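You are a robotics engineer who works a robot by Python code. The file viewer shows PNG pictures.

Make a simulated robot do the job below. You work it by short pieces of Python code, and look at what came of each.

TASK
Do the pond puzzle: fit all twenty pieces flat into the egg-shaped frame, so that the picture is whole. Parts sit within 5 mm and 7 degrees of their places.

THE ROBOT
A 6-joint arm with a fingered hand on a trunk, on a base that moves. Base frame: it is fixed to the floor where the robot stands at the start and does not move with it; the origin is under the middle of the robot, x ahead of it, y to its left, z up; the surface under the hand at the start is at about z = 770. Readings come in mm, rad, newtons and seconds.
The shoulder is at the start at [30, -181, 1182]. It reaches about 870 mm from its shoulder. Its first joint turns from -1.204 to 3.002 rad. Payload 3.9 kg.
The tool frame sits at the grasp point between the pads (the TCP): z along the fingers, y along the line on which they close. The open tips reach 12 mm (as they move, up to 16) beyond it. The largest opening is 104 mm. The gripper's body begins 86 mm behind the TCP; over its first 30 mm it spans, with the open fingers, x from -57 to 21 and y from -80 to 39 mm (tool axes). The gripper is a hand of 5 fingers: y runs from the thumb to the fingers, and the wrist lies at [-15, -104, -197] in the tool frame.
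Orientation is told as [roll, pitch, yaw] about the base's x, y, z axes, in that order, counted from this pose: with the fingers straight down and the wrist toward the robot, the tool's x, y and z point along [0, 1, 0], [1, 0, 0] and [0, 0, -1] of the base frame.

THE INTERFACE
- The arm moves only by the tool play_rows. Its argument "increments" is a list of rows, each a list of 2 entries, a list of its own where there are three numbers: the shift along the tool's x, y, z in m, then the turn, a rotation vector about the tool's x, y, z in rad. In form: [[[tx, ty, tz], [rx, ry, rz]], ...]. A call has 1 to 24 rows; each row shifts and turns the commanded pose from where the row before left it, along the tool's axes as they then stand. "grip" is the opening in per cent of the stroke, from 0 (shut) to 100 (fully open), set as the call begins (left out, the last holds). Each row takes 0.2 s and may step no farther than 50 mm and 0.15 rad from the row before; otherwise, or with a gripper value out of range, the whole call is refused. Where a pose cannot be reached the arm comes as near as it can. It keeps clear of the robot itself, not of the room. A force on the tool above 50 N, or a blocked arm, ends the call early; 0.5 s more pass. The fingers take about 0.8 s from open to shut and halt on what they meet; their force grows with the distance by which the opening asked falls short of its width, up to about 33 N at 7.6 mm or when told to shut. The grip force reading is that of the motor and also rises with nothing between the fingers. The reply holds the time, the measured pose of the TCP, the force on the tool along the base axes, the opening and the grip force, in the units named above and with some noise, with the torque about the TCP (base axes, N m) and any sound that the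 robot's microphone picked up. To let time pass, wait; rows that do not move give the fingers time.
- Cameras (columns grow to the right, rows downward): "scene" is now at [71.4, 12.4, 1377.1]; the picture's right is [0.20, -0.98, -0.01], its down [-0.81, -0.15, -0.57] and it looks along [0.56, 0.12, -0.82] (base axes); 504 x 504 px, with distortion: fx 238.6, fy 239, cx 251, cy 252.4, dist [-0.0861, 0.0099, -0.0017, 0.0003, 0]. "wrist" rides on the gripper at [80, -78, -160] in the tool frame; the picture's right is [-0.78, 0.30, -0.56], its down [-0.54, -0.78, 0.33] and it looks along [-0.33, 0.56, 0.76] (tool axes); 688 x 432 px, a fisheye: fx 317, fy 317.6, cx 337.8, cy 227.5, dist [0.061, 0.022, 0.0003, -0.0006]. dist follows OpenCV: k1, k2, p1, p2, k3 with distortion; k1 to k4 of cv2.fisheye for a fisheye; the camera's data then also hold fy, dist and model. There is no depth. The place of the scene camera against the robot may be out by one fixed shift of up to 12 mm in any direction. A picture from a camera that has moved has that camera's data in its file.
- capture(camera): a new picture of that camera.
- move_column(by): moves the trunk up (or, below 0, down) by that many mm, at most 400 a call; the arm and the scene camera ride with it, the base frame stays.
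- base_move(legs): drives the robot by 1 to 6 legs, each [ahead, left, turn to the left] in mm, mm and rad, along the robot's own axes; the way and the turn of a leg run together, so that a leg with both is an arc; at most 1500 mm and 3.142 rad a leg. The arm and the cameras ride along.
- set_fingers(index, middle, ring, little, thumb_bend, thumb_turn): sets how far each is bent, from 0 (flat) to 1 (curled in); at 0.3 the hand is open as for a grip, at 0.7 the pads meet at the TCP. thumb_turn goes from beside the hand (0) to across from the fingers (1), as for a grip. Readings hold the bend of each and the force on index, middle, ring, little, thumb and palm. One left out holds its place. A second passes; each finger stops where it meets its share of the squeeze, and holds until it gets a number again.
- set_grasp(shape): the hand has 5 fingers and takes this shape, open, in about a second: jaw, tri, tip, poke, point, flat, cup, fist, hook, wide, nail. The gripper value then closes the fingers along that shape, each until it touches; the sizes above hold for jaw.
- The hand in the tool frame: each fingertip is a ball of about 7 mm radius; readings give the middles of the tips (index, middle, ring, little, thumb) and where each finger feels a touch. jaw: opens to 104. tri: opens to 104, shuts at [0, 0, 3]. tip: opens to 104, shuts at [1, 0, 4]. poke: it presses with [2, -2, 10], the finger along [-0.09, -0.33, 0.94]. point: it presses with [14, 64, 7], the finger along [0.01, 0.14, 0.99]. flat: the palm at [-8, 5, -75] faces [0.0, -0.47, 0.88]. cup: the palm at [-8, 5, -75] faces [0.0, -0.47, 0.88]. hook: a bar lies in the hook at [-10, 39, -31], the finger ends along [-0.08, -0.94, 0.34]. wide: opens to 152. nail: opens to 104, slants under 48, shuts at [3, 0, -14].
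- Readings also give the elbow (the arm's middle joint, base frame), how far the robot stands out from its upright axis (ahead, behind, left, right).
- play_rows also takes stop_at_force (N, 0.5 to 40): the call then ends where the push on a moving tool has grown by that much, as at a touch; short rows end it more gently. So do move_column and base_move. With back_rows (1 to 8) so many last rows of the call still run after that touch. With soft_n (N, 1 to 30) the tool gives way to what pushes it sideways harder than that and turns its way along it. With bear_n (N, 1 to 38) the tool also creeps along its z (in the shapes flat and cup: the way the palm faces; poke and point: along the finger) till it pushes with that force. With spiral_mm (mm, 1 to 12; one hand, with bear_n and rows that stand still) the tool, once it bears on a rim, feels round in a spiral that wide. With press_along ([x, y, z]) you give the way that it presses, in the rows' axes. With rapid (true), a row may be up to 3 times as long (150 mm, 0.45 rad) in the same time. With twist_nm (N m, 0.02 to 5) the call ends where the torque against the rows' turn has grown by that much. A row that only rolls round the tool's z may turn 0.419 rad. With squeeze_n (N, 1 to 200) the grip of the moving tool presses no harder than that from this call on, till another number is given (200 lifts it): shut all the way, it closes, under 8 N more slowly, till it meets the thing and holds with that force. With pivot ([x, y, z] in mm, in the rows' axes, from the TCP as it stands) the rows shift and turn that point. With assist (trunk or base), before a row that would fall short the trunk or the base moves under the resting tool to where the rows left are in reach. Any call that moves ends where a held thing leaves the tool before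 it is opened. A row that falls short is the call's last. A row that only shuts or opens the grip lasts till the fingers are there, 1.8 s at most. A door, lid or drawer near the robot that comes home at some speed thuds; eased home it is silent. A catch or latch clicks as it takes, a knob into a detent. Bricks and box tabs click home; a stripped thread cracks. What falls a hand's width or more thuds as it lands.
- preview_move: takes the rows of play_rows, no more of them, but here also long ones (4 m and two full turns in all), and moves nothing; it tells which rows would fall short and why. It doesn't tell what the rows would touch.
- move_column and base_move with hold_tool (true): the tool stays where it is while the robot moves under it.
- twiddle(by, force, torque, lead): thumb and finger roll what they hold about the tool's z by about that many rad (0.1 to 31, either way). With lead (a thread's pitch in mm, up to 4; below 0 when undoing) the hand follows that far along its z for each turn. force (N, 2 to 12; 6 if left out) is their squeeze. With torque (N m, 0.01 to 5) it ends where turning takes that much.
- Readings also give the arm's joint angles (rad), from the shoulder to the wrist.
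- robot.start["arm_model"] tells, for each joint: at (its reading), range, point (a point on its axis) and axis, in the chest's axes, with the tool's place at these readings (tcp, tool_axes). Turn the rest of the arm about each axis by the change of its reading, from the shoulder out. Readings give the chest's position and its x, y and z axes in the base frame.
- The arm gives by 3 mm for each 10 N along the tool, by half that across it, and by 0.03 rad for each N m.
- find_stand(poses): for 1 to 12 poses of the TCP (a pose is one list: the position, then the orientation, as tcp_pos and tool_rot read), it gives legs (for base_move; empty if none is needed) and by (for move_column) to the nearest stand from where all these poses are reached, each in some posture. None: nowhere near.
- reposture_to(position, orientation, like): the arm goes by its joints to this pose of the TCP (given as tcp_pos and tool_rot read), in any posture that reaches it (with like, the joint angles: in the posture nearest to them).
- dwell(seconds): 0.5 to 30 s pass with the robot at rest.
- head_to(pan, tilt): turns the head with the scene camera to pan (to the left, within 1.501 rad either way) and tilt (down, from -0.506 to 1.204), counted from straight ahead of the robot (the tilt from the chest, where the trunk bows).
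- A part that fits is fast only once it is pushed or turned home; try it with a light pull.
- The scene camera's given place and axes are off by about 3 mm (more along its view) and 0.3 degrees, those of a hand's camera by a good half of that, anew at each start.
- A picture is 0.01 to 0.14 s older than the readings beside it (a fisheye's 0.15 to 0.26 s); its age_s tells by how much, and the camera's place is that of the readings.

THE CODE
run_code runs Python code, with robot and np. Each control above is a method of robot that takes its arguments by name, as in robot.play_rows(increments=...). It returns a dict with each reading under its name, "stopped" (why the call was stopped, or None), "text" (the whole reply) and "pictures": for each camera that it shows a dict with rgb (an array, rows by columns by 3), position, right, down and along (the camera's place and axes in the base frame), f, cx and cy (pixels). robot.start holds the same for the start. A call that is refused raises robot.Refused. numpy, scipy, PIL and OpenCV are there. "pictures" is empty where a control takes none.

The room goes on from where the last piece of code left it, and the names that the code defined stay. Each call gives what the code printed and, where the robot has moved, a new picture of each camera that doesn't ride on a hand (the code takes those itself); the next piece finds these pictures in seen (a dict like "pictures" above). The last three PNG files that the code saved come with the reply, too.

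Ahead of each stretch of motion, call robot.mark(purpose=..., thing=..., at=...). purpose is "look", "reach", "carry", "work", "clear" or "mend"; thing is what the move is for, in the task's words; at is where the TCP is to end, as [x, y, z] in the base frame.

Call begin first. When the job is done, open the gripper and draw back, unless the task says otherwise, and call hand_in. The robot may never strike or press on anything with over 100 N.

Request:
begin()

```text
The code runs in /workdir/runs/start0.
time: 0.0
tcp_pos: [444.4, -200.3, 996.1]
tool_rot: [-0.005, 0.007, 0.007]
contact_force: [-0.5, 0.3, 0.1]
moment: [-0.02, -0.03, 0.01]
opening: 103.5
grip_force: 0.0
shape: jaw
bend: [0.3, 0.3, 0.3, 0.3, 0.3, 0.97]
finger forces: [0.0, 0.1, 0.0, 0.1, 0.0, 0.0]
fingertips: [[5.7, 58.7, 3.3], [-10.9, 58.7, 4.1], [-27.8, 59.5, -0.6], [-44.0, 57.4, -18.9], [0.4, -58.8, 2.3]]
joint angles: [0.632, 0.469, 0.0, 2.112, -2.628, 1.993, -2.897]
elbow: [209.4, -329.0, 948.8]
trunk travel left (down, up): [-288.0, 169.0]
robot x, y, heading: [-4.6, -0.5, 0.001]
stands out: [521.0, 290.0, 284.0, 403.0]
chest position: [-39.0, -2.9, 1187.5]
chest axes: [[0.9987, 0.0001, -0.0515], [0.0, 1.0, 0.0027], [0.0515, -0.0026, 0.9987]]
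head pan, tilt: [0.197, 0.913]
at 0 s; pictures: scene
```

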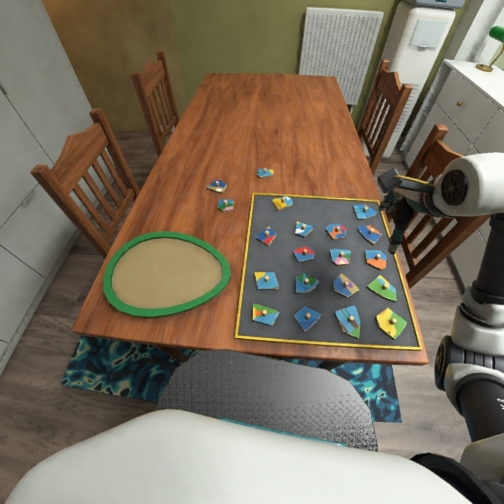

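```python
import cv2, json
from PIL import Image
print(robot.start.keys())
for k,v in robot.start.items():
    if k not in('pictures','text'): print(k, v)
print([m for m in dir(robot) if not m.startswith('_')])
r=robot.capture(camera='scene')
p=r['pictures']['scene']
print({k:(v if k!='rgb' else v.shape) for k,v in p.items()})
r2=robot.capture(camera='wrist')
pw=r2['pictures']['wrist']
print({k:(v if k!='rgb' else v.shape) for k,v in pw.items()})
Image.fromarray(cv2.resize(p['rgb'][150:370,70:440],None,fx=4,fy=4,interpolation=cv2.INTER_CUBIC)).save('s0.png')
Image.fromarray(cv2.resize(pw['rgb'],None,fx=2,fy=2,interpolation=cv2.INTER_CUBIC)).save('w0.png')
import os,time
print(os.getcwd(), os.listdir('.'), os.cpu_count())
```

```text
dict_keys(['stopped', 'text', 'time', 'tcp_pos', 'tool_rot', 'contact_force', 'moment', 'opening', 'grip_force', 'shape', 'bend', 'finger forces', 'fingertips', 'joint angles', 'elbow', 'trunk travel left (down, up)', 'robot x, y, heading', 'stands out', 'chest position', 'chest axes', 'head pan, tilt', 'pictures', 'arm_model'])
stopped None
time 0.0
tcp_pos [444.4, -200.3, 996.1]
tool_rot [-0.005, 0.007, 0.007]
contact_force [-0.5, 0.3, 0.1]
moment [-0.02, -0.03, 0.01]
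opening 103.5
grip_force 0.0
shape jaw
bend [0.3, 0.3, 0.3, 0.3, 0.3, 0.97]
finger forces [0.0, 0.1, 0.0, 0.1, 0.0, 0.0]
fingertips [[5.7, 58.7, 3.3], [-10.9, 58.7, 4.1], [-27.8, 59.5, -0.6], [-44.0, 57.4, -18.9], [0.4, -58.8, 2.3]]
joint angles [0.632, 0.469, 0.0, 2.112, -2.628, 1.993, -2.897]
elbow [209.4, -329.0, 948.8]
trunk travel left (down, up) [-288.0, 169.0]
robot x, y, heading [-4.6, -0.5, 0.001]
stands out [521.0, 290.0, 284.0, 403.0]
chest position [-39.0, -2.9, 1187.5]
chest axes [[0.9987, 0.0001, -0.0515], [0.0, 1.0, 0.0027], [0.0515, -0.0026, 0.9987]]
head pan, tilt [0.197, 0.913]
arm_model {'at': [0.63163, 0.46862, 0.0, 2.11185, -2.62829, 1.99264, -2.8976], 'range': [[-1.15192, 2.96706], [-0.40143, 2.56563], [0.0, 0.0], [0.03491, 2.51327], [-2.86234, 2.86234], [-2.00713, 2.00713], [-3.00197, 3.00197]], 'point': [[69.4, -108.5, -2.9], [69.4, -178.2, -2.7], [119.9, -223.2, -75.3], [262.3, -328.3, -227.8], [330.8, -317.1, -153.8], [409.7, -209.0, 14.7], [443.7, -209.3, -28.6]], 'axis': [[-0.0001, -1.0, 0.0026], [-0.8214, -0.0014, -0.5704], [0.0, 0.0, 0.0], [-0.2578, -0.8911, 0.3734], [0.442, 0.2349, 0.8657], [-0.1974, 0.9669, -0.1616], [0.6173, -0.0055, -0.7867]], 'slides': [False, False, False, False, False, False, False], 'tcp': [517.9, -195.7, -180.7], 'tool_axes': [[-0.0075, 0.9999, -0.0128], [0.9998, 0.0077, 0.0195], [0.0196, -0.0127, -0.9997]]}
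['Refused', 'start']
{'position': array([  71.4,   12.4, 1377.1]), 'right': array([ 0.1956, -0.9806, -0.0127]), 'down': array([-0.8067, -0.1535, -0.5707]), 'along': array([ 0.5577,  0.1218, -0.8211]), 'f': 238.6, 'cx': 251.0, 'cy': 252.4, 'fy': 239.0, 'dist': array([-0.0861,  0.0099, -0.0017,  0.0003,  0.    ]), 'model': 'radial', 'age_s': 0.044, 'rgb': (504, 504, 3)}
{'position': array([ 367.2, -120.4, 1156.7]), 'right': array([ 0.3077, -0.7693,  0.5598]), 'down': array([-0.775 , -0.544 , -0.3218]), 'along': array([ 0.5521, -0.3348, -0.7636]), 'f': 317.0, 'cx': 337.8, 'cy': 227.5, 'fy': 317.6, 'dist': array([ 0.061 ,  0.022 ,  0.0003, -0.0006]), 'model': 'fisheye', 'age_s': 0.188, 'rgb': (432, 688, 3)}
/workdir/runs/start0 ['now.json', '.link', 's0.png', '.new', '.mark', '.shown', 'printed.txt', 'w0.png', 'pics'] 2
at 0 s; pictures: s0.png, w0.png
```

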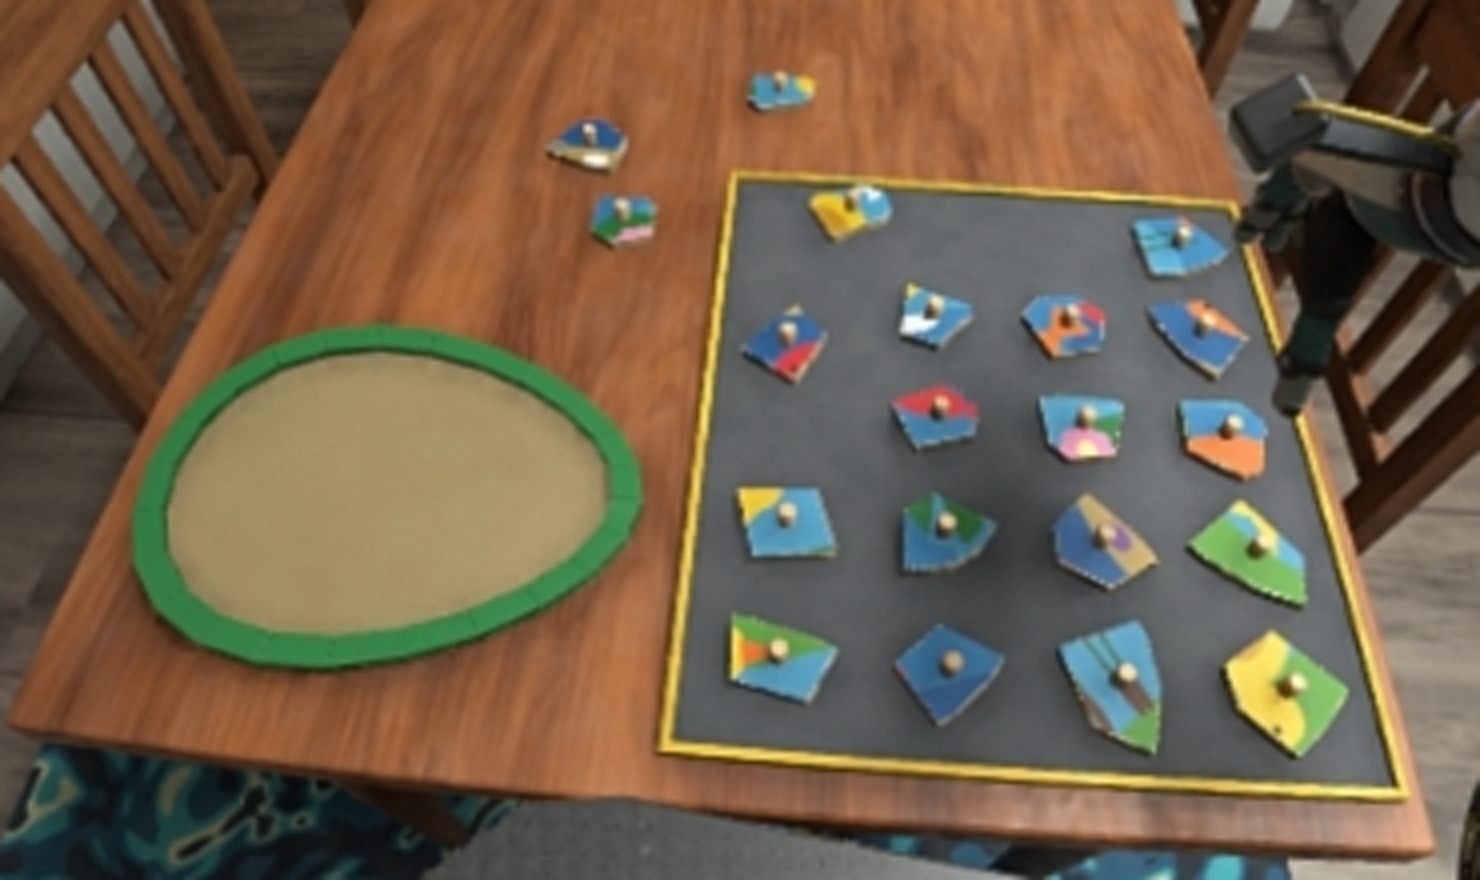

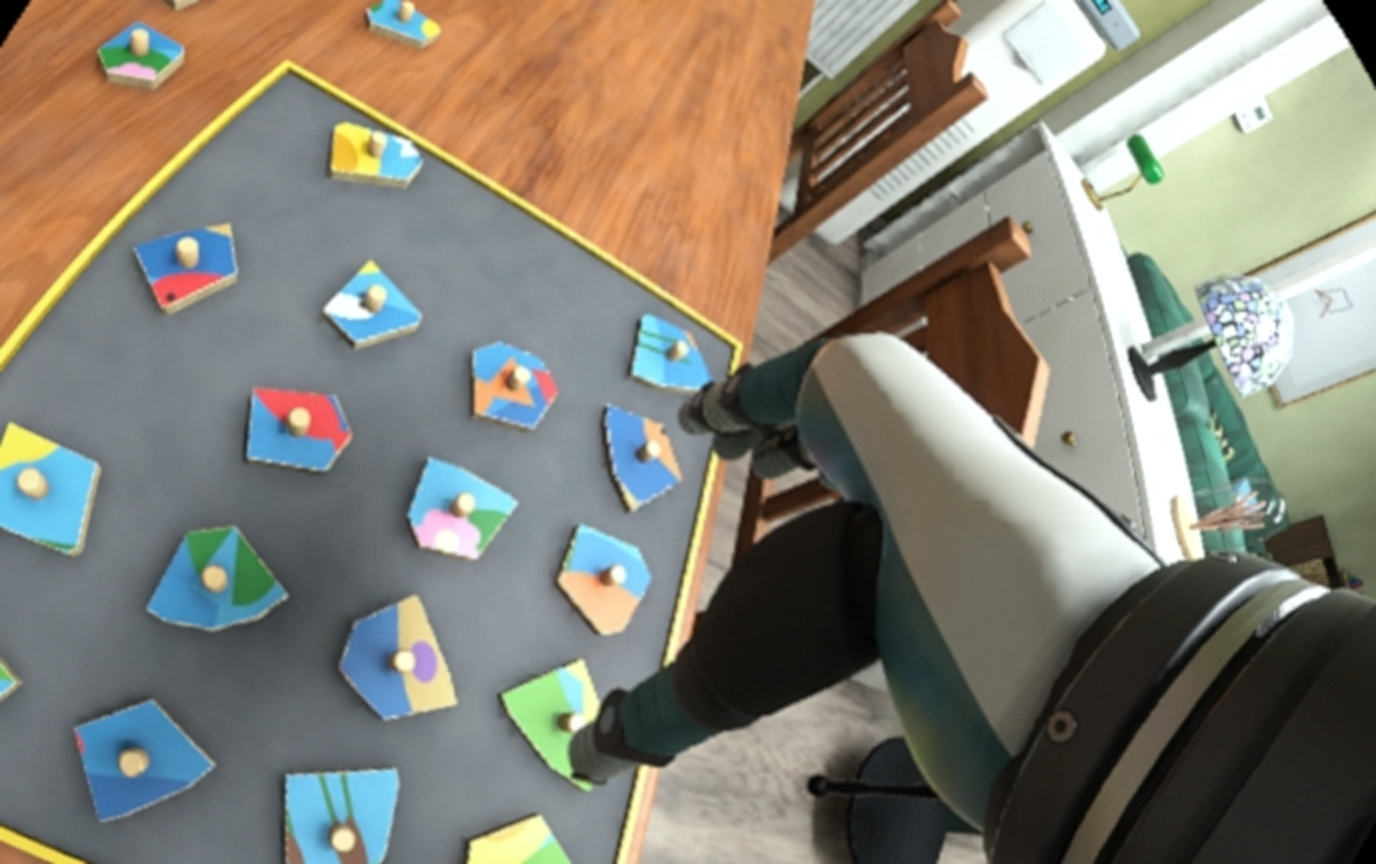

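```python
import pickle
from scipy.spatial.transform import Rotation as Rot
from scipy.optimize import least_squares, minimize
np.set_printoptions(precision=3,suppress=True,linewidth=160)
def camR(c):
    R=np.array([c['right'],c['down'],c['along']],float)
    U,_,V=np.linalg.svd(R); return U@V
def proj(c,P):
    P=np.asarray(P,float); sh=P.shape[:-1]
    q=(P.reshape(-1,3)-c['position'])@camR(c).T
    d=c['dist']
    if c['model']=='fisheye':
        r=np.hypot(q[:,0],q[:,1]); th=np.arctan2(r,q[:,2]); t2=th*th
        td=th*(1+d[0]*t2+d[1]*t2**2+d[2]*t2**3+d[3]*t2**4)
        s=td/np.maximum(r,1e-9); x=q[:,0]*s; y=q[:,1]*s
    else:
        z=np.maximum(q[:,2],1e-3)
        a=q[:,0]/z;b=q[:,1]/z;r2=a*a+b*b
        k=1+d[0]*r2+d[1]*r2**2+d[4]*r2**3
        x=a*k+2*d[2]*a*b+d[3]*(r2+2*a*a); y=b*k+d[2]*(r2+2*b*b)+2*d[3]*a*b
    return np.stack([c['f']*x+c['cx'],c['fy']*y+c['cy']],-1).reshape(sh+(2,))
def rays(c,uv):
    uv=np.asarray(uv,float); sh=uv.shape[:-1]; uv=uv.reshape(-1,2)
    x=(uv[:,0]-c['cx'])/c['f']; y=(uv[:,1]-c['cy'])/c['fy']; d=c['dist']
    if c['model']=='fisheye':
        td=np.hypot(x,y); th=td.copy()
        for i in range(12):
            t2=th*th
            f=th*(1+d[0]*t2+d[1]*t2**2+d[2]*t2**3+d[3]*t2**4)-td
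            th-=f/(1+3*d[0]*t2+5*d[1]*t2**2+7*d[2]*t2**3+9*d[3]*t2**4)
        s=np.sin(th)/np.maximum(td,1e-9); q=np.stack([x*s,y*s,np.cos(th)],-1)
    else:
        a=x.copy();b=y.copy()
        for i in range(40):
            r2=a*a+b*b;k=1+d[0]*r2+d[1]*r2**2+d[4]*r2**3
            a,b=(x-2*d[2]*a*b-d[3]*(r2+2*a*a))/k,(y-d[2]*(r2+2*b*b)-2*d[3]*a*b)/k
        q=np.stack([a,b,np.ones_like(a)],-1); q/=np.linalg.norm(q,axis=1,keepdims=True)
    return (q@camR(c)).reshape(sh+(3,))
def back(c,uv,z):
    d=rays(c,uv); t=(z-c['position'][2])/d[...,2]
    return c['position']+d*t[...,None]
def topview(c,x0,x1,y0,y1,z,s=2.0,img=None):
    # picture: up = +x, left = +y ; pixel (col,row) -> y=y1-col/s, x=x1-row/s
    xs=x1-np.arange(int((x1-x0)*s))/s; ys=y1-np.arange(int((y1-y0)*s))/s
    X,Y=np.meshgrid(xs,ys,indexing='ij')
    uv=proj(c,np.stack([X,Y,np.full_like(X,z)],-1)).astype(np.float32)
    return cv2.remap(c['rgb'] if img is None else img,uv[...,0],uv[...,1],cv2.INTER_CUBIC)
def avgcap(cam,n=8):
    L=[robot.capture(camera=cam)['pictures'][cam] for i in range(n)]
    c=dict(L[-1]); c['rgb']=np.mean([l['rgb'].astype(np.float32) for l in L],0)
    for k in('position','right','down','along'): c[k]=np.mean([l[k] for l in L],0)
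    c['sd']=np.std([l['rgb'].astype(np.float32) for l in L],0).mean(); c['possd']=np.std([l['position'] for l in L],0)
    return c
def u8(a): return np.clip(a,0,255).astype(np.uint8)
def save(a,n): Image.fromarray(u8(a)).save(n)
t0=time.time()
S0=avgcap('scene',8); W0=avgcap('wrist',8)
print(time.time()-t0,S0['sd'],W0['sd'],S0['possd'],W0['possd'])
save(topview(S0,220,880,-400,500,778,1.6),'ts.png')
save(topview(W0,220,880,-400,500,778,1.6),'tw.png')
```

```text
11.381972074508667 0.69102585 5.1532464 [0. 0. 0.] [0. 0. 0.]
at 0 s; pictures: ts.png, tw.png
```

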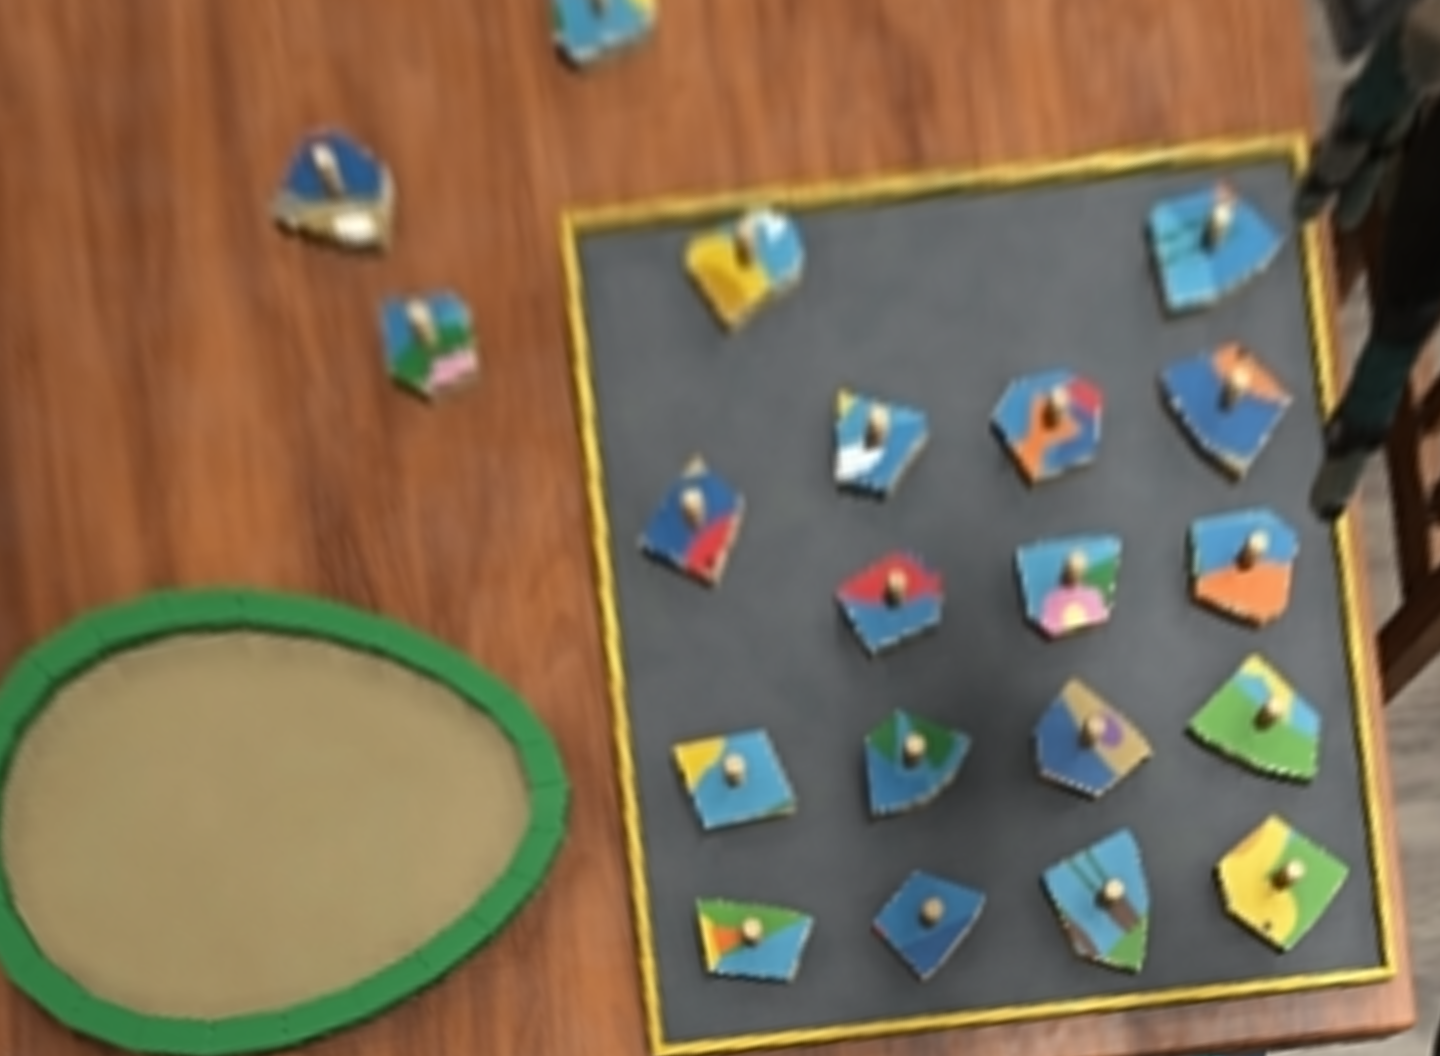

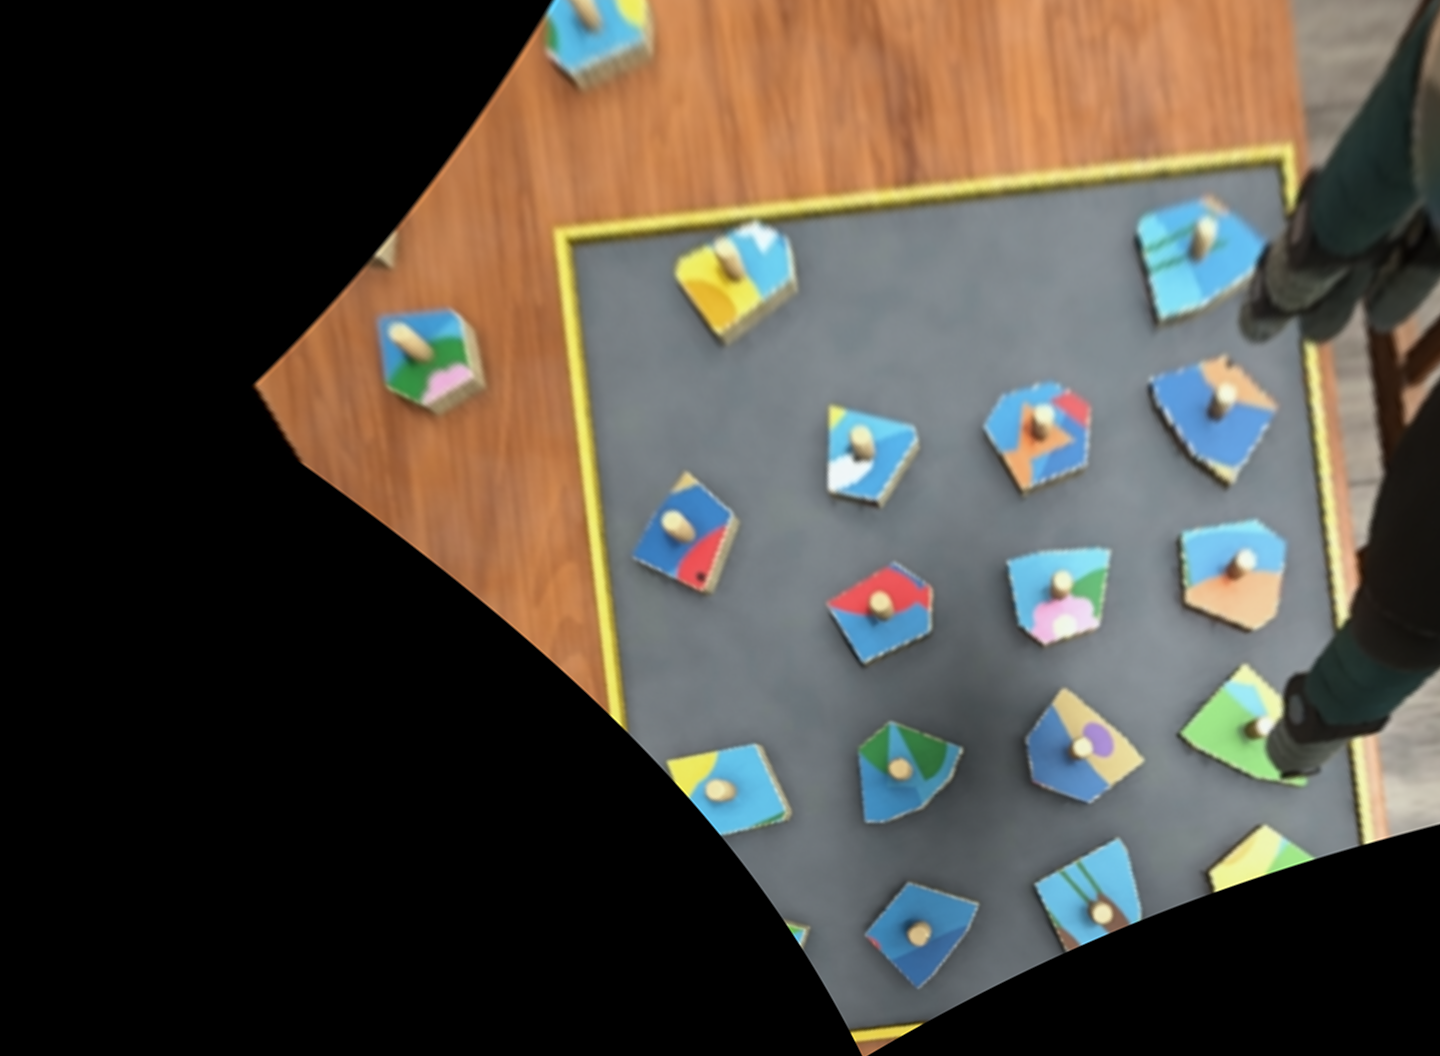

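```python
P0={'A':(760,290),'B':(665,232),'C':(870,122),'D':(712,35),'E':(725,-255),'F':(555,67),'G':(605,-47),'H':(615,-155),'I':(625,-265),'J':(503,-58),'K':(515,-168),'L':(527,-277),'M':(393,42),'N':(403,-70),'O':(418,-182),'P':(428,-287),'Q':(293,30),'R':(303,-80),'S':(318,-187),'T':(328,-300)}
def tile(ims,nc):
    h,w=ims[0].shape[:2]; nr=(len(ims)+nc-1)//nc
    o=np.zeros((nr*h,nc*w,3),np.uint8)
    for i,m in enumerate(ims): o[i//nc*h:i//nc*h+h,i%nc*w:i%nc*w+w]=u8(m)[:h,:w]
    return o
def crop(c,xy,z,h=55,s=3.0,label=None,grid=False):
    m=u8(topview(c,xy[0]-h,xy[0]+h,xy[1]-h,xy[1]+h,z,s)).copy()
    if label: cv2.putText(m,label,(5,22),0,0.8,(255,255,255),2)
    return m
save(tile([crop(S0,P0[k],778,label=k,s=2.8) for k in P0],5),'cs.png')
save(tile([crop(W0,np.array(P0[k])+[-7,5],778,label=k,s=2.8) for k in P0],5),'cw.png')
save(cv2.resize(W0['rgb'][100:432,0:400],None,fx=3.6,fy=3.6,interpolation=cv2.INTER_CUBIC),'w0.png')
```

```text
at 0 s; pictures: cs.png, cw.png, w0.png
```

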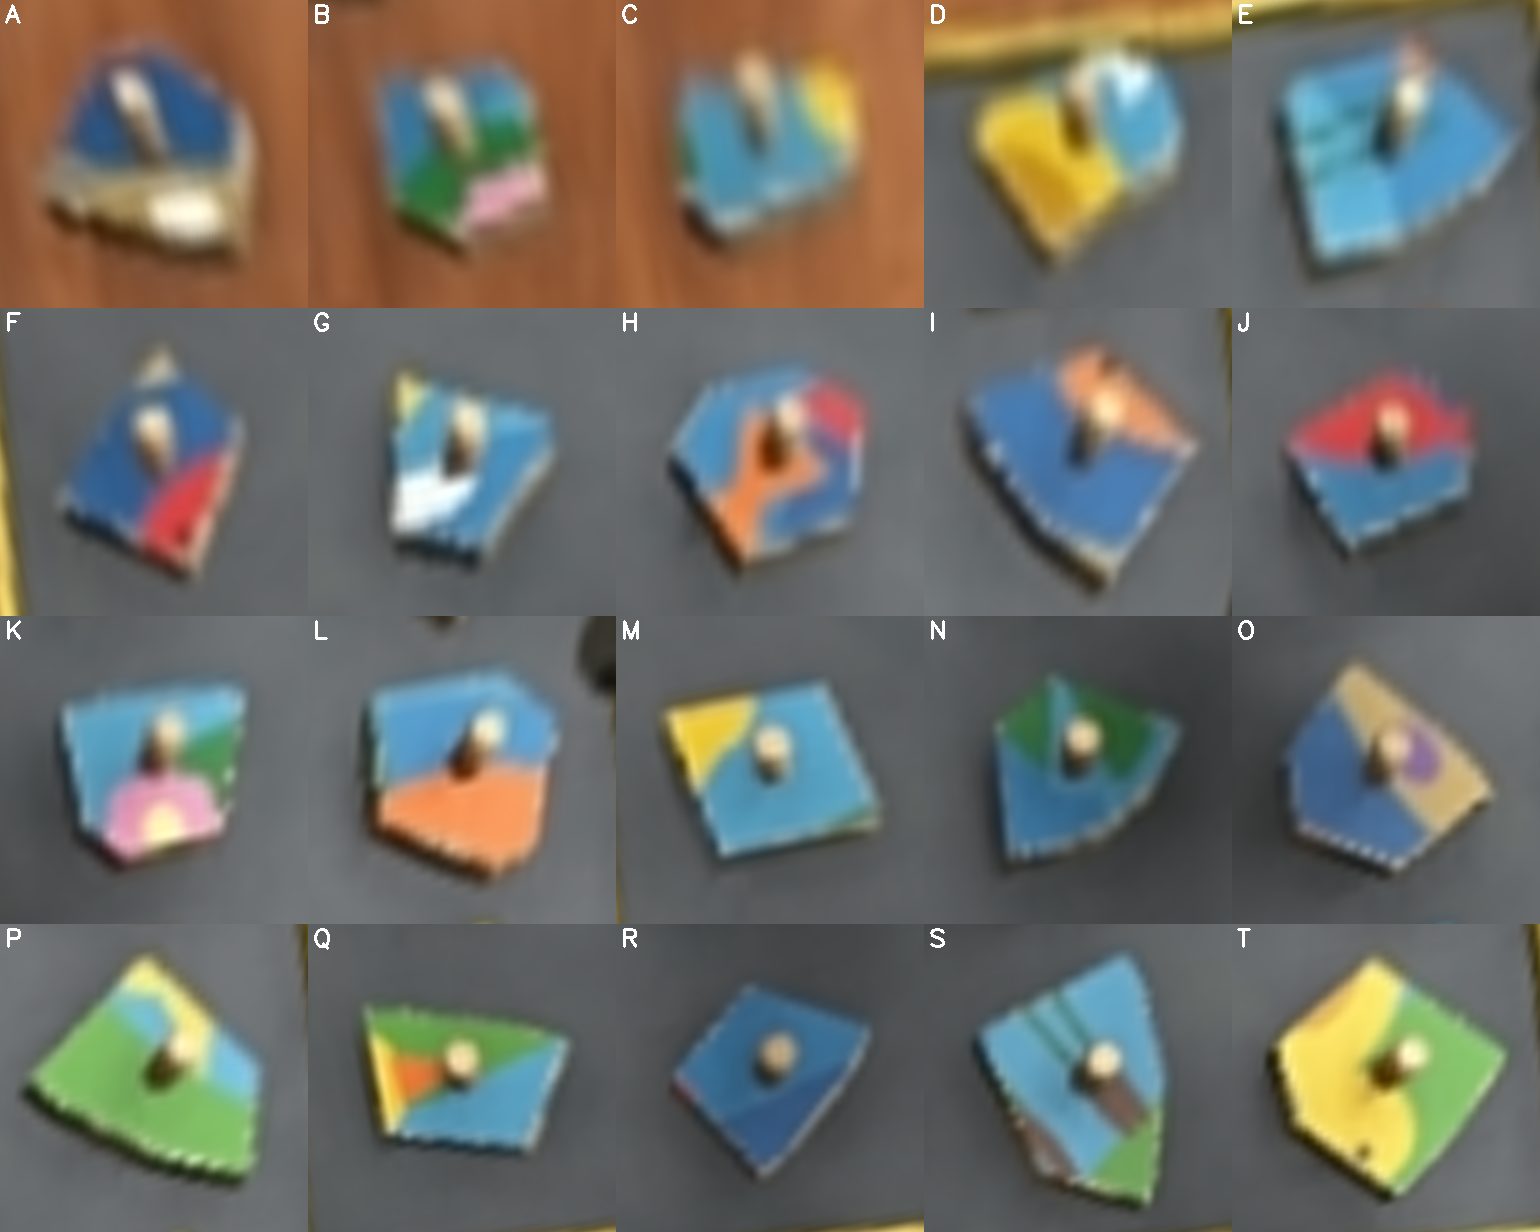

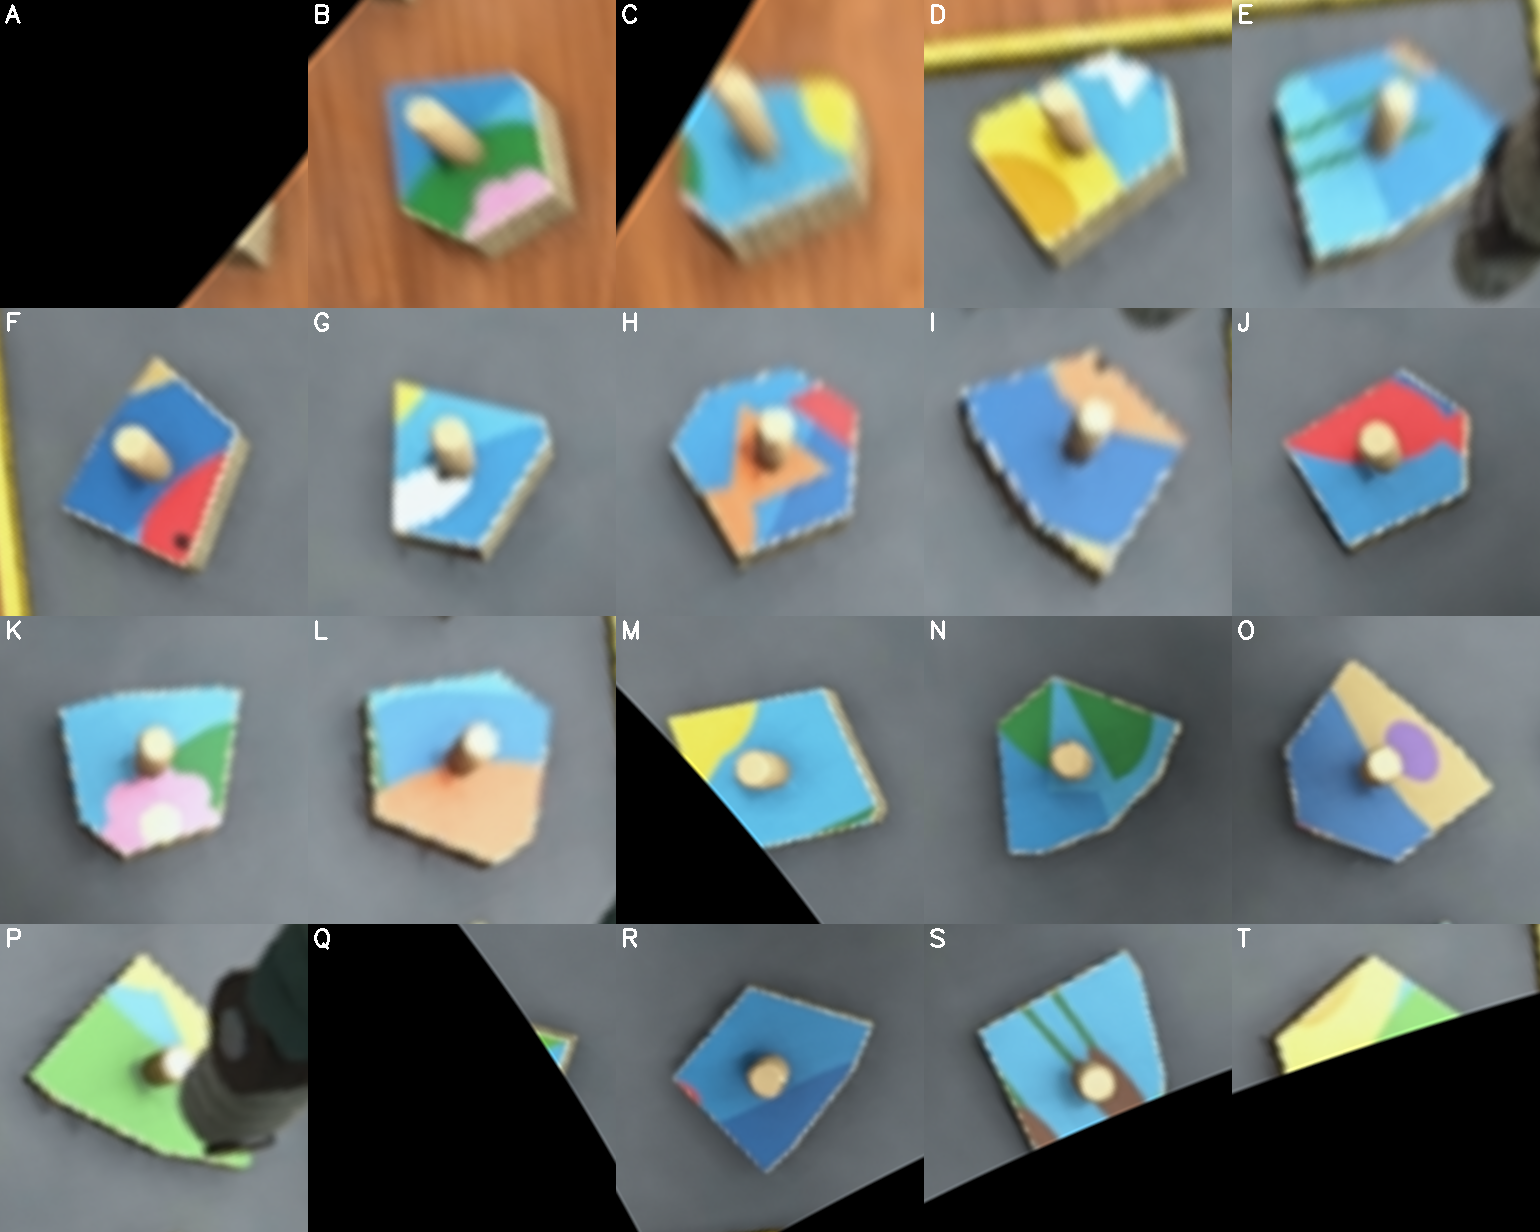

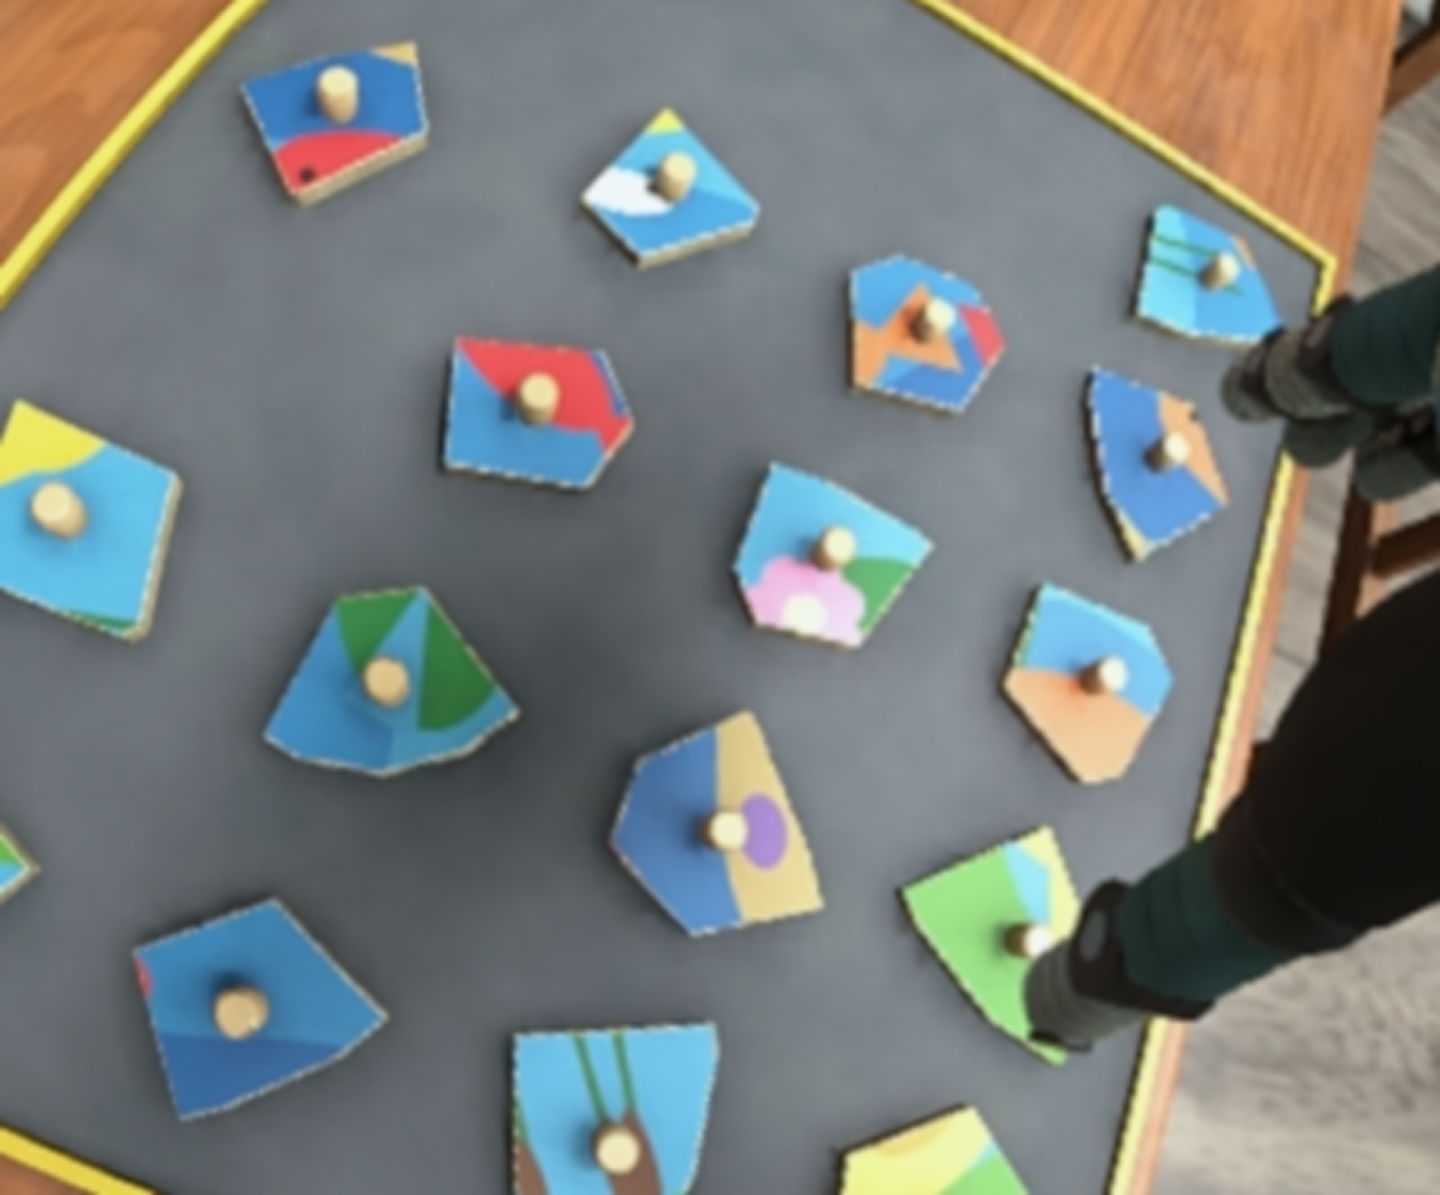

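```python
names=list(P0)
tr={ # mosaic pixels, source
'A':('s',[(48,185),(105,62),(160,45),(235,105),(240,240)]),
'B':('w',[(390,85),(520,74),(553,190),(470,238),(403,208)]),
'C':('s',[(683,75),(845,60),(855,155),(718,218),(682,185)]),
'D':('w',[(972,142),(982,118),(1110,55),(1168,80),(1174,145),(1045,248)]),
'E':('w',[(1277,97),(1290,75),(1402,42),(1515,130),(1400,225),(1315,255)]),
'F':('w',[(158,357),(237,428),(188,562),(65,508)]),
'G':('w',[(397,380),(543,417),(548,440),(480,545),(393,530)]),
'H':('w',[(672,445),(703,392),(790,368),(858,412),(852,512),(740,558)]),
'I':('w',[(963,392),(1095,348),(1186,440),(1110,570),(1040,520),(985,450)]),
'J':('w',[(1285,443),(1402,370),(1466,415),(1466,488),(1350,546)]),
'K':('w',[(62,710),(120,692),(240,690),(220,822),(125,855),(82,820)]),
'L':('w',[(368,692),(500,672),(551,712),(533,835),(497,862),(375,812)]),
'M':('s',[(666,715),(825,683),(878,815),(722,855)]),
'N':('w',[(1055,678),(1180,725),(1160,778),(1110,828),(1010,855),(1000,725)]),
'O':('w',[(1352,660),(1492,787),(1398,860),(1298,822),(1287,750)]),
'P':('s',[(146,955),(262,1065),(250,1172),(170,1152),(26,1080)]),
'Q':('s',[(365,1007),(570,1040),(530,1148),(385,1132)]),
'R':('w',[(750,987),(872,1023),(830,1100),(767,1170),(675,1078)]),
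'S':('s',[(976,1030),(1130,953),(1165,1080),(1148,1203),(1045,1165)]),
'T':('s',[(1373,957),(1505,1055),(1393,1192),(1295,1118),(1277,1042)])}
poly0={};src={}
for i,k in enumerate(names):
    s,pts=tr[k]; pts=np.array(pts,float)-[i%5*308,i//5*308]
    c=np.array(P0[k],float)+([-7,5] if s=='w' else [0,0])
    poly0[k]=np.stack([c[0]+55-pts[:,1]/2.8,c[1]+55-pts[:,0]/2.8],1)[::-1]; src[k]=s
def area(p): return 0.5*np.sum(p[:,0]*np.roll(p[:,1],-1)-p[:,1]*np.roll(p[:,0],-1))
def centroid(p):
    q=np.roll(p,-1,0); cr=p[:,0]*q[:,1]-p[:,1]*q[:,0]
    return ((p+q)*cr[:,None]).sum(0)/(3*cr.sum())
print({k:round(area(poly0[k])) for k in names}, sum(area(poly0[k]) for k in names))
def samp(c,P,img=None):
    uv=proj(c,P).astype(np.float32).reshape(1,-1,2)
    im=c['rgb'] if img is None else img
    o=cv2.remap(im.astype(np.float32),uv[...,0],uv[...,1],cv2.INTER_LINEAR)
    return o.reshape(np.asarray(P).shape[:-1]+im.shape[2:])
def z3(p,z): 
    p=np.asarray(p,float); return np.concatenate([p,np.full(p.shape[:-1]+(1,),float(z))],-1)
E=[]
for k in names:
    p=poly0[k]-([-7,5] if src[k]=='w' else [0,0])
    for j in range(len(p)):
        a,b=p[j],p[(j+1)%len(p)]; L=np.linalg.norm(b-a); t=(b-a)/L; n=np.array([-t[1],t[0]])
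        q=a+np.linspace(.12,.88,12)[:,None]*(b-a)+n*4
        col=samp(S0,z3(q,778)); col=col/col.sum(1,keepdims=True)
        E.append((k,j,L,col))
for e in E:
    c=[]
    for f in E:
        if f[0]==e[0]: continue
        d=np.abs(e[3]-f[3][::-1]).sum(1).mean()*10+abs(e[2]-f[2])/3
        c.append((d,f[0]+str(f[1]),f[2]))
    c.sort()
    print(e[0]+str(e[1]),round(e[2],1),[(x[1],round(x[0],1)) for x in c[:4]])
ims=[]
for k in names:
    c=np.array(P0[k],float)+([-7,5] if src[k]=='w' else [0,0])
    m=crop(W0 if src[k]=='w' else S0,c,778,label=k,s=2.8)
    px=np.stack([(c[1]+55-poly0[k][:,1])*2.8,(c[0]+55-poly0[k][:,0])*2.8],1)
    cv2.polylines(m,[px.astype(np.int32)],True,(255,0,255),1)
    for j in range(len(px)):
        q=(px[j]+px[(j+1)%len(px)])/2; q=q+(q-px.mean(0))*0.2
        cv2.putText(m,str(j),(int(q[0])-6,int(q[1])+6),0,0.6,(255,255,255),2)
    ims.append(m)
save(tile(ims,5),'cs.png')
save(topview(S0,200,540,130,540,775,3.0),'fr.png')
```

```text
np.float64(3.2)), ('P4', np.float64(3.6))]
G0 31.5 [('I1', np.float64(0.5)), ('I0', np.float64(1.0)), ('H3', np.float64(1.1)), ('E0', np.float64(1.3))]
G1 44.7 [('R3', np.float64(0.5)), ('J0', np.float64(0.9)), ('R0', np.float64(1.1)), ('N0', np.float64(1.2))]
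G2 8.4 [('E4', np.float64(0.9)), ('C0', np.float64(3.8)), ('N3', np.float64(4.6)), ('H4', np.float64(4.8))]
G3 53.8 [('C1', np.float64(1.3)), ('S4', np.float64(1.7)), ('Q0', np.float64(1.7)), ('I2', np.float64(1.7))]
G4 53.6 [('C1', np.float64(1.1)), ('S4', np.float64(1.2)), ('I2', np.float64(1.5)), ('Q0', np.float64(1.9))]
H0 43.2 [('L5', np.float64(0.7)), ('K3', np.float64(1.3)), ('E3', np.float64(1.6)), ('Q1', np.float64(1.7))]
H1 35.8 [('O4', np.float64(2.1)), ('A1', np.float64(2.2)), ('K1', np.float64(2.3)), ('O1', np.float64(2.5))]
H2 28.9 [('J2', np.float64(1.8)), ('J1', np.float64(2.4)), ('T0', np.float64(3.1)), ('B1', np.float64(3.4))]
H3 32.2 [('I0', np.float64(0.5)), ('E0', np.float64(0.5)), ('R2', np.float64(1.0)), ('G0', np.float64(1.1))]
H4 21.9 [('K4', np.float64(0.3)), ('I5', np.float64(0.4)), ('L3', np.float64(0.6)), ('D1', np.float64(0.8))]
H5 47.1 [('L2', np.float64(1.1)), ('A0', np.float64(1.5)), ('K2', np.float64(2.4)), ('I4', np.float64(2.4))]
I0 31.8 [('H3', np.float64(0.5)), ('E0', np.float64(0.8)), ('R2', np.float64(0.8)), ('G0', np.float64(1.0))]
I1 30.7 [('G0', np.float64(0.5)), ('H3', np.float64(1.3)), ('E0', np.float64(1.5)), ('R2', np.float64(1.7))]
I2 53.8 [('C1', np.float64(1.1)), ('E1', np.float64(1.2)), ('Q0', np.float64(1.3)), ('S4', np.float64(1.5))]
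I3 46.2 [('L0', np.float64(1.1)), ('T4', np.float64(1.3)), ('D5', np.float64(1.6)), ('Q3', np.float64(2.0))]
I4 49.7 [('E2', np.float64(1.1)), ('A3', np.float64(1.3)), ('M1', np.float64(1.8)), ('L4', np.float64(2.0))]
I5 22.2 [('H4', np.float64(0.4)), ('K4', np.float64(0.7)), ('L3', np.float64(0.7)), ('D1', np.float64(1.1))]
J0 46.3 [('S2', np.float64(0.6)), ('L4', np.float64(0.7)), ('R0', np.float64(0.8)), ('R3', np.float64(0.8))]
J1 26.1 [('H2', np.float64(2.4)), ('O0', np.float64(2.5)), ('N2', np.float64(2.6)), ('L3', np.float64(3.4))]
J2 27.9 [('H2', np.float64(1.8)), ('T0', np.float64(2.7)), ('B1', np.float64(3.6)), ('B0', np.float64(4.2))]
J3 49.3 [('F1', np.float64(1.9)), ('L0', np.float64(2.3)), ('I3', np.float64(2.8)), ('D3', np.float64(3.8))]
J4 43.5 [('L5', np.float64(1.0)), ('K3', np.float64(1.2)), ('G1', np.float64(1.3)), ('B4', np.float64(1.6))]
K0 19.8 [('A2', np.float64(1.4)), ('N3', np.float64(2.2)), ('D2', np.float64(2.5)), ('C0', np.float64(2.6))]
K1 35.9 [('B1', np.float64(1.2)), ('H1', np.float64(2.3)), ('A1', np.float64(2.6)), ('C2', np.float64(2.6))]
K2 47.7 [('N4', np.float64(1.1)), ('B3', np.float64(1.8)), ('L4', np.float64(1.8)), ('S2', np.float64(2.0))]
K3 42.9 [('E3', np.float64(0.9)), ('L5', np.float64(0.9)), ('Q1', np.float64(1.0)), ('J4', np.float64(1.2))]
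K4 21.7 [('H4', np.float64(0.3)), ('I5', np.float64(0.7)), ('L3', np.float64(0.8)), ('D1', np.float64(0.8))]
K5 39.9 [('Q1', np.float64(0.7)), ('E3', np.float64(0.9)), ('C4', np.float64(1.0)), ('O1', np.float64(1.2))]
L0 47.1 [('I3', np.float64(1.1)), ('D5', np.float64(1.6)), ('T4', np.float64(1.7)), ('J3', np.float64(2.3))]
L1 16.1 [('D4', np.float64(3.5)), ('A2', np.float64(4.2)), ('K0', np.float64(4.3)), ('C0', np.float64(5.0))]
L2 44.4 [('H5', np.float64(1.1)), ('O2', np.float64(1.8)), ('F0', np.float64(2.4)), ('B3', np.float64(2.5))]
L3 23.1 [('D1', np.float64(0.4)), ('H4', np.float64(0.6)), ('I5', np.float64(0.7)), ('K4', np.float64(0.8))]
L4 47.7 [('S2', np.float64(0.4)), ('J0', np.float64(0.7)), ('N0', np.float64(1.1)), ('M1', np.float64(1.2))]
L5 42.9 [('H0', np.float64(0.7)), ('K3', np.float64(0.9)), ('J4', np.float64(1.0)), ('B2', np.float64(1.3))]
M0 57.5 [('E5', np.float64(0.6)), ('C1', np.float64(1.7)), ('S3', np.float64(1.8)), ('S4', np.float64(2.1))]
M1 50.8 [('Q0', np.float64(0.8)), ('L4', np.float64(1.2)), ('E2', np.float64(1.2)), ('S2', np.float64(1.4))]
M2 57.9 [('D0', np.float64(1.4)), ('C3', np.float64(2.0)), ('E5', np.float64(2.7)), ('T3', np.float64(3.0))]
M3 53.9 [('G3', np.float64(2.0)), ('S4', np.float64(2.0)), ('C1', np.float64(2.3)), ('D3', np.float64(2.3))]
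N0 46.6 [('R0', np.float64(0.6)), ('J0', np.float64(0.8)), ('R3', np.float64(0.9)), ('S2', np.float64(0.9))]
N1 37.0 [('O1', np.float64(1.0)), ('F2', np.float64(1.2)), ('K5', np.float64(1.5)), ('R1', np.float64(1.6))]
N2 25.3 [('O0', np.float64(1.1)), ('D1', np.float64(1.1)), ('L3', np.float64(1.1)), ('K4', np.float64(1.5))]
N3 20.2 [('K4', np.float64(0.9)), ('H4', np.float64(1.1)), ('C0', np.float64(1.2)), ('I5', np.float64(1.3))]
N4 47.7 [('K2', np.float64(1.1)), ('L4', np.float64(2.0)), ('S2', np.float64(2.1)), ('B3', np.float64(2.2))]
N5 25.8 [('B0', np.float64(1.6)), ('O0', np.float64(2.5)), ('P1', np.float64(2.7)), ('D1', np.float64(2.9))]
O0 26.0 [('N2', np.float64(1.1)), ('L3', np.float64(1.5)), ('D1', np.float64(1.5)), ('I5', np.float64(1.7))]
O1 38.2 [('F2', np.float64(0.9)), ('N1', np.float64(1.0)), ('K5', np.float64(1.2)), ('C4', np.float64(1.5))]
O2 42.5 [('B2', np.float64(1.3)), ('L2', np.float64(1.8)), ('H0', np.float64(2.1)), ('S1', np.float64(2.2))]
O3 67.5 [('A4', np.float64(2.0)), ('T2', np.float64(3.5)), ('P4', np.float64(3.8)), ('C3', np.float64(4.2))]
O4 39.6 [('K5', np.float64(1.6)), ('F2', np.float64(1.8)), ('C4', np.float64(1.8)), ('Q1', np.float64(1.8))]
P0 57.5 [('T3', np.float64(1.1)), ('T2', np.float64(2.4)), ('C3', np.float64(2.4)), ('M2', np.float64(3.0))]
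P1 29.5 [('B0', np.float64(2.2)), ('T0', np.float64(2.5)), ('N5', np.float64(2.7)), ('I1', np.float64(3.0))]
P2 38.5 [('S0', np.float64(0.8)), ('C4', np.float64(2.1)), ('K5', np.float64(2.7)), ('O1', np.float64(2.7))]
P3 57.1 [('C3', np.float64(1.6)), ('D0', np.float64(1.8)), ('T3', np.float64(2.3)), ('E5', np.float64(2.3))]
P4 61.9 [('T2', np.float64(1.5)), ('T3', np.float64(1.5)), ('S3', np.float64(2.7)), ('C3', np.float64(3.2))]
Q0 52.1 [('M1', np.float64(0.8)), ('C1', np.float64(1.0)), ('E1', np.float64(1.2)), ('E2', np.float64(1.3))]
Q1 41.1 [('E3', np.float64(0.6)), ('K5', np.float64(0.7)), ('K3', np.float64(1.0)), ('C4', np.float64(1.2))]
Q2 74.2 [('A4', np.float64(3.2)), ('T2', np.float64(4.5)), ('O3', np.float64(4.7)), ('P4', np.float64(5.3))]
Q3 45.2 [('T4', np.float64(1.0)), ('D5', np.float64(1.2)), ('T1', np.float64(1.2)), ('I3', np.float64(2.0))]
R0 46.5 [('N0', np.float64(0.6)), ('J0', np.float64(0.8)), ('S2', np.float64(1.0)), ('G1', np.float64(1.1))]
R1 33.6 [('I0', np.float64(1.1)), ('H3', np.float64(1.2)), ('E0', np.float64(1.3)), ('N1', np.float64(1.6))]
R2 31.3 [('I0', np.float64(0.8)), ('H3', np.float64(1.0)), ('E0', np.float64(1.1)), ('G0', np.float64(1.4))]
R3 45.4 [('G1', np.float64(0.5)), ('J0', np.float64(0.8)), ('N0', np.float64(0.9)), ('S2', np.float64(1.2))]
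R4 42.1 [('E3', np.float64(1.1)), ('G1', np.float64(1.4)), ('K3', np.float64(1.5)), ('Q1', np.float64(1.6))]
S0 39.2 [('P2', np.float64(0.8)), ('C4', np.float64(1.7)), ('O4', np.float64(1.9)), ('B2', np.float64(2.3))]
S1 44.3 [('B2', np.float64(1.9)), ('O2', np.float64(2.2)), ('N4', np.float64(2.4)), ('L5', np.float64(2.4))]
S2 47.0 [('L4', np.float64(0.4)), ('J0', np.float64(0.6)), ('N0', np.float64(0.9)), ('R0', np.float64(1.0))]
S3 61.5 [('E5', np.float64(1.4)), ('M0', np.float64(1.8)), ('F3', np.float64(1.9)), ('P4', np.float64(2.7))]
S4 54.1 [('C1', np.float64(1.1)), ('G4', np.float64(1.2)), ('I2', np.float64(1.5)), ('Q0', np.float64(1.6))]
T0 27.9 [('P1', np.float64(2.5)), ('J2', np.float64(2.7)), ('C2', np.float64(2.9)), ('B0', np.float64(2.9))]
T1 43.9 [('Q3', np.float64(1.2)), ('D5', np.float64(1.6)), ('I3', np.float64(2.1)), ('S1', np.float64(2.4))]
T2 63.2 [('P4', np.float64(1.5)), ('P0', np.float64(2.4)), ('O3', np.float64(3.5)), ('P3', np.float64(3.8))]
T3 58.7 [('P0', np.float64(1.1)), ('P4', np.float64(1.5)), ('C3', np.float64(1.9)), ('P3', np.float64(2.3))]
T4 45.8 [('D5', np.float64(0.8)), ('Q3', np.float64(1.0)), ('I3', np.float64(1.3)), ('L0', np.float64(1.7))]
at 0 s; pictures: cs.png, fr.png
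```

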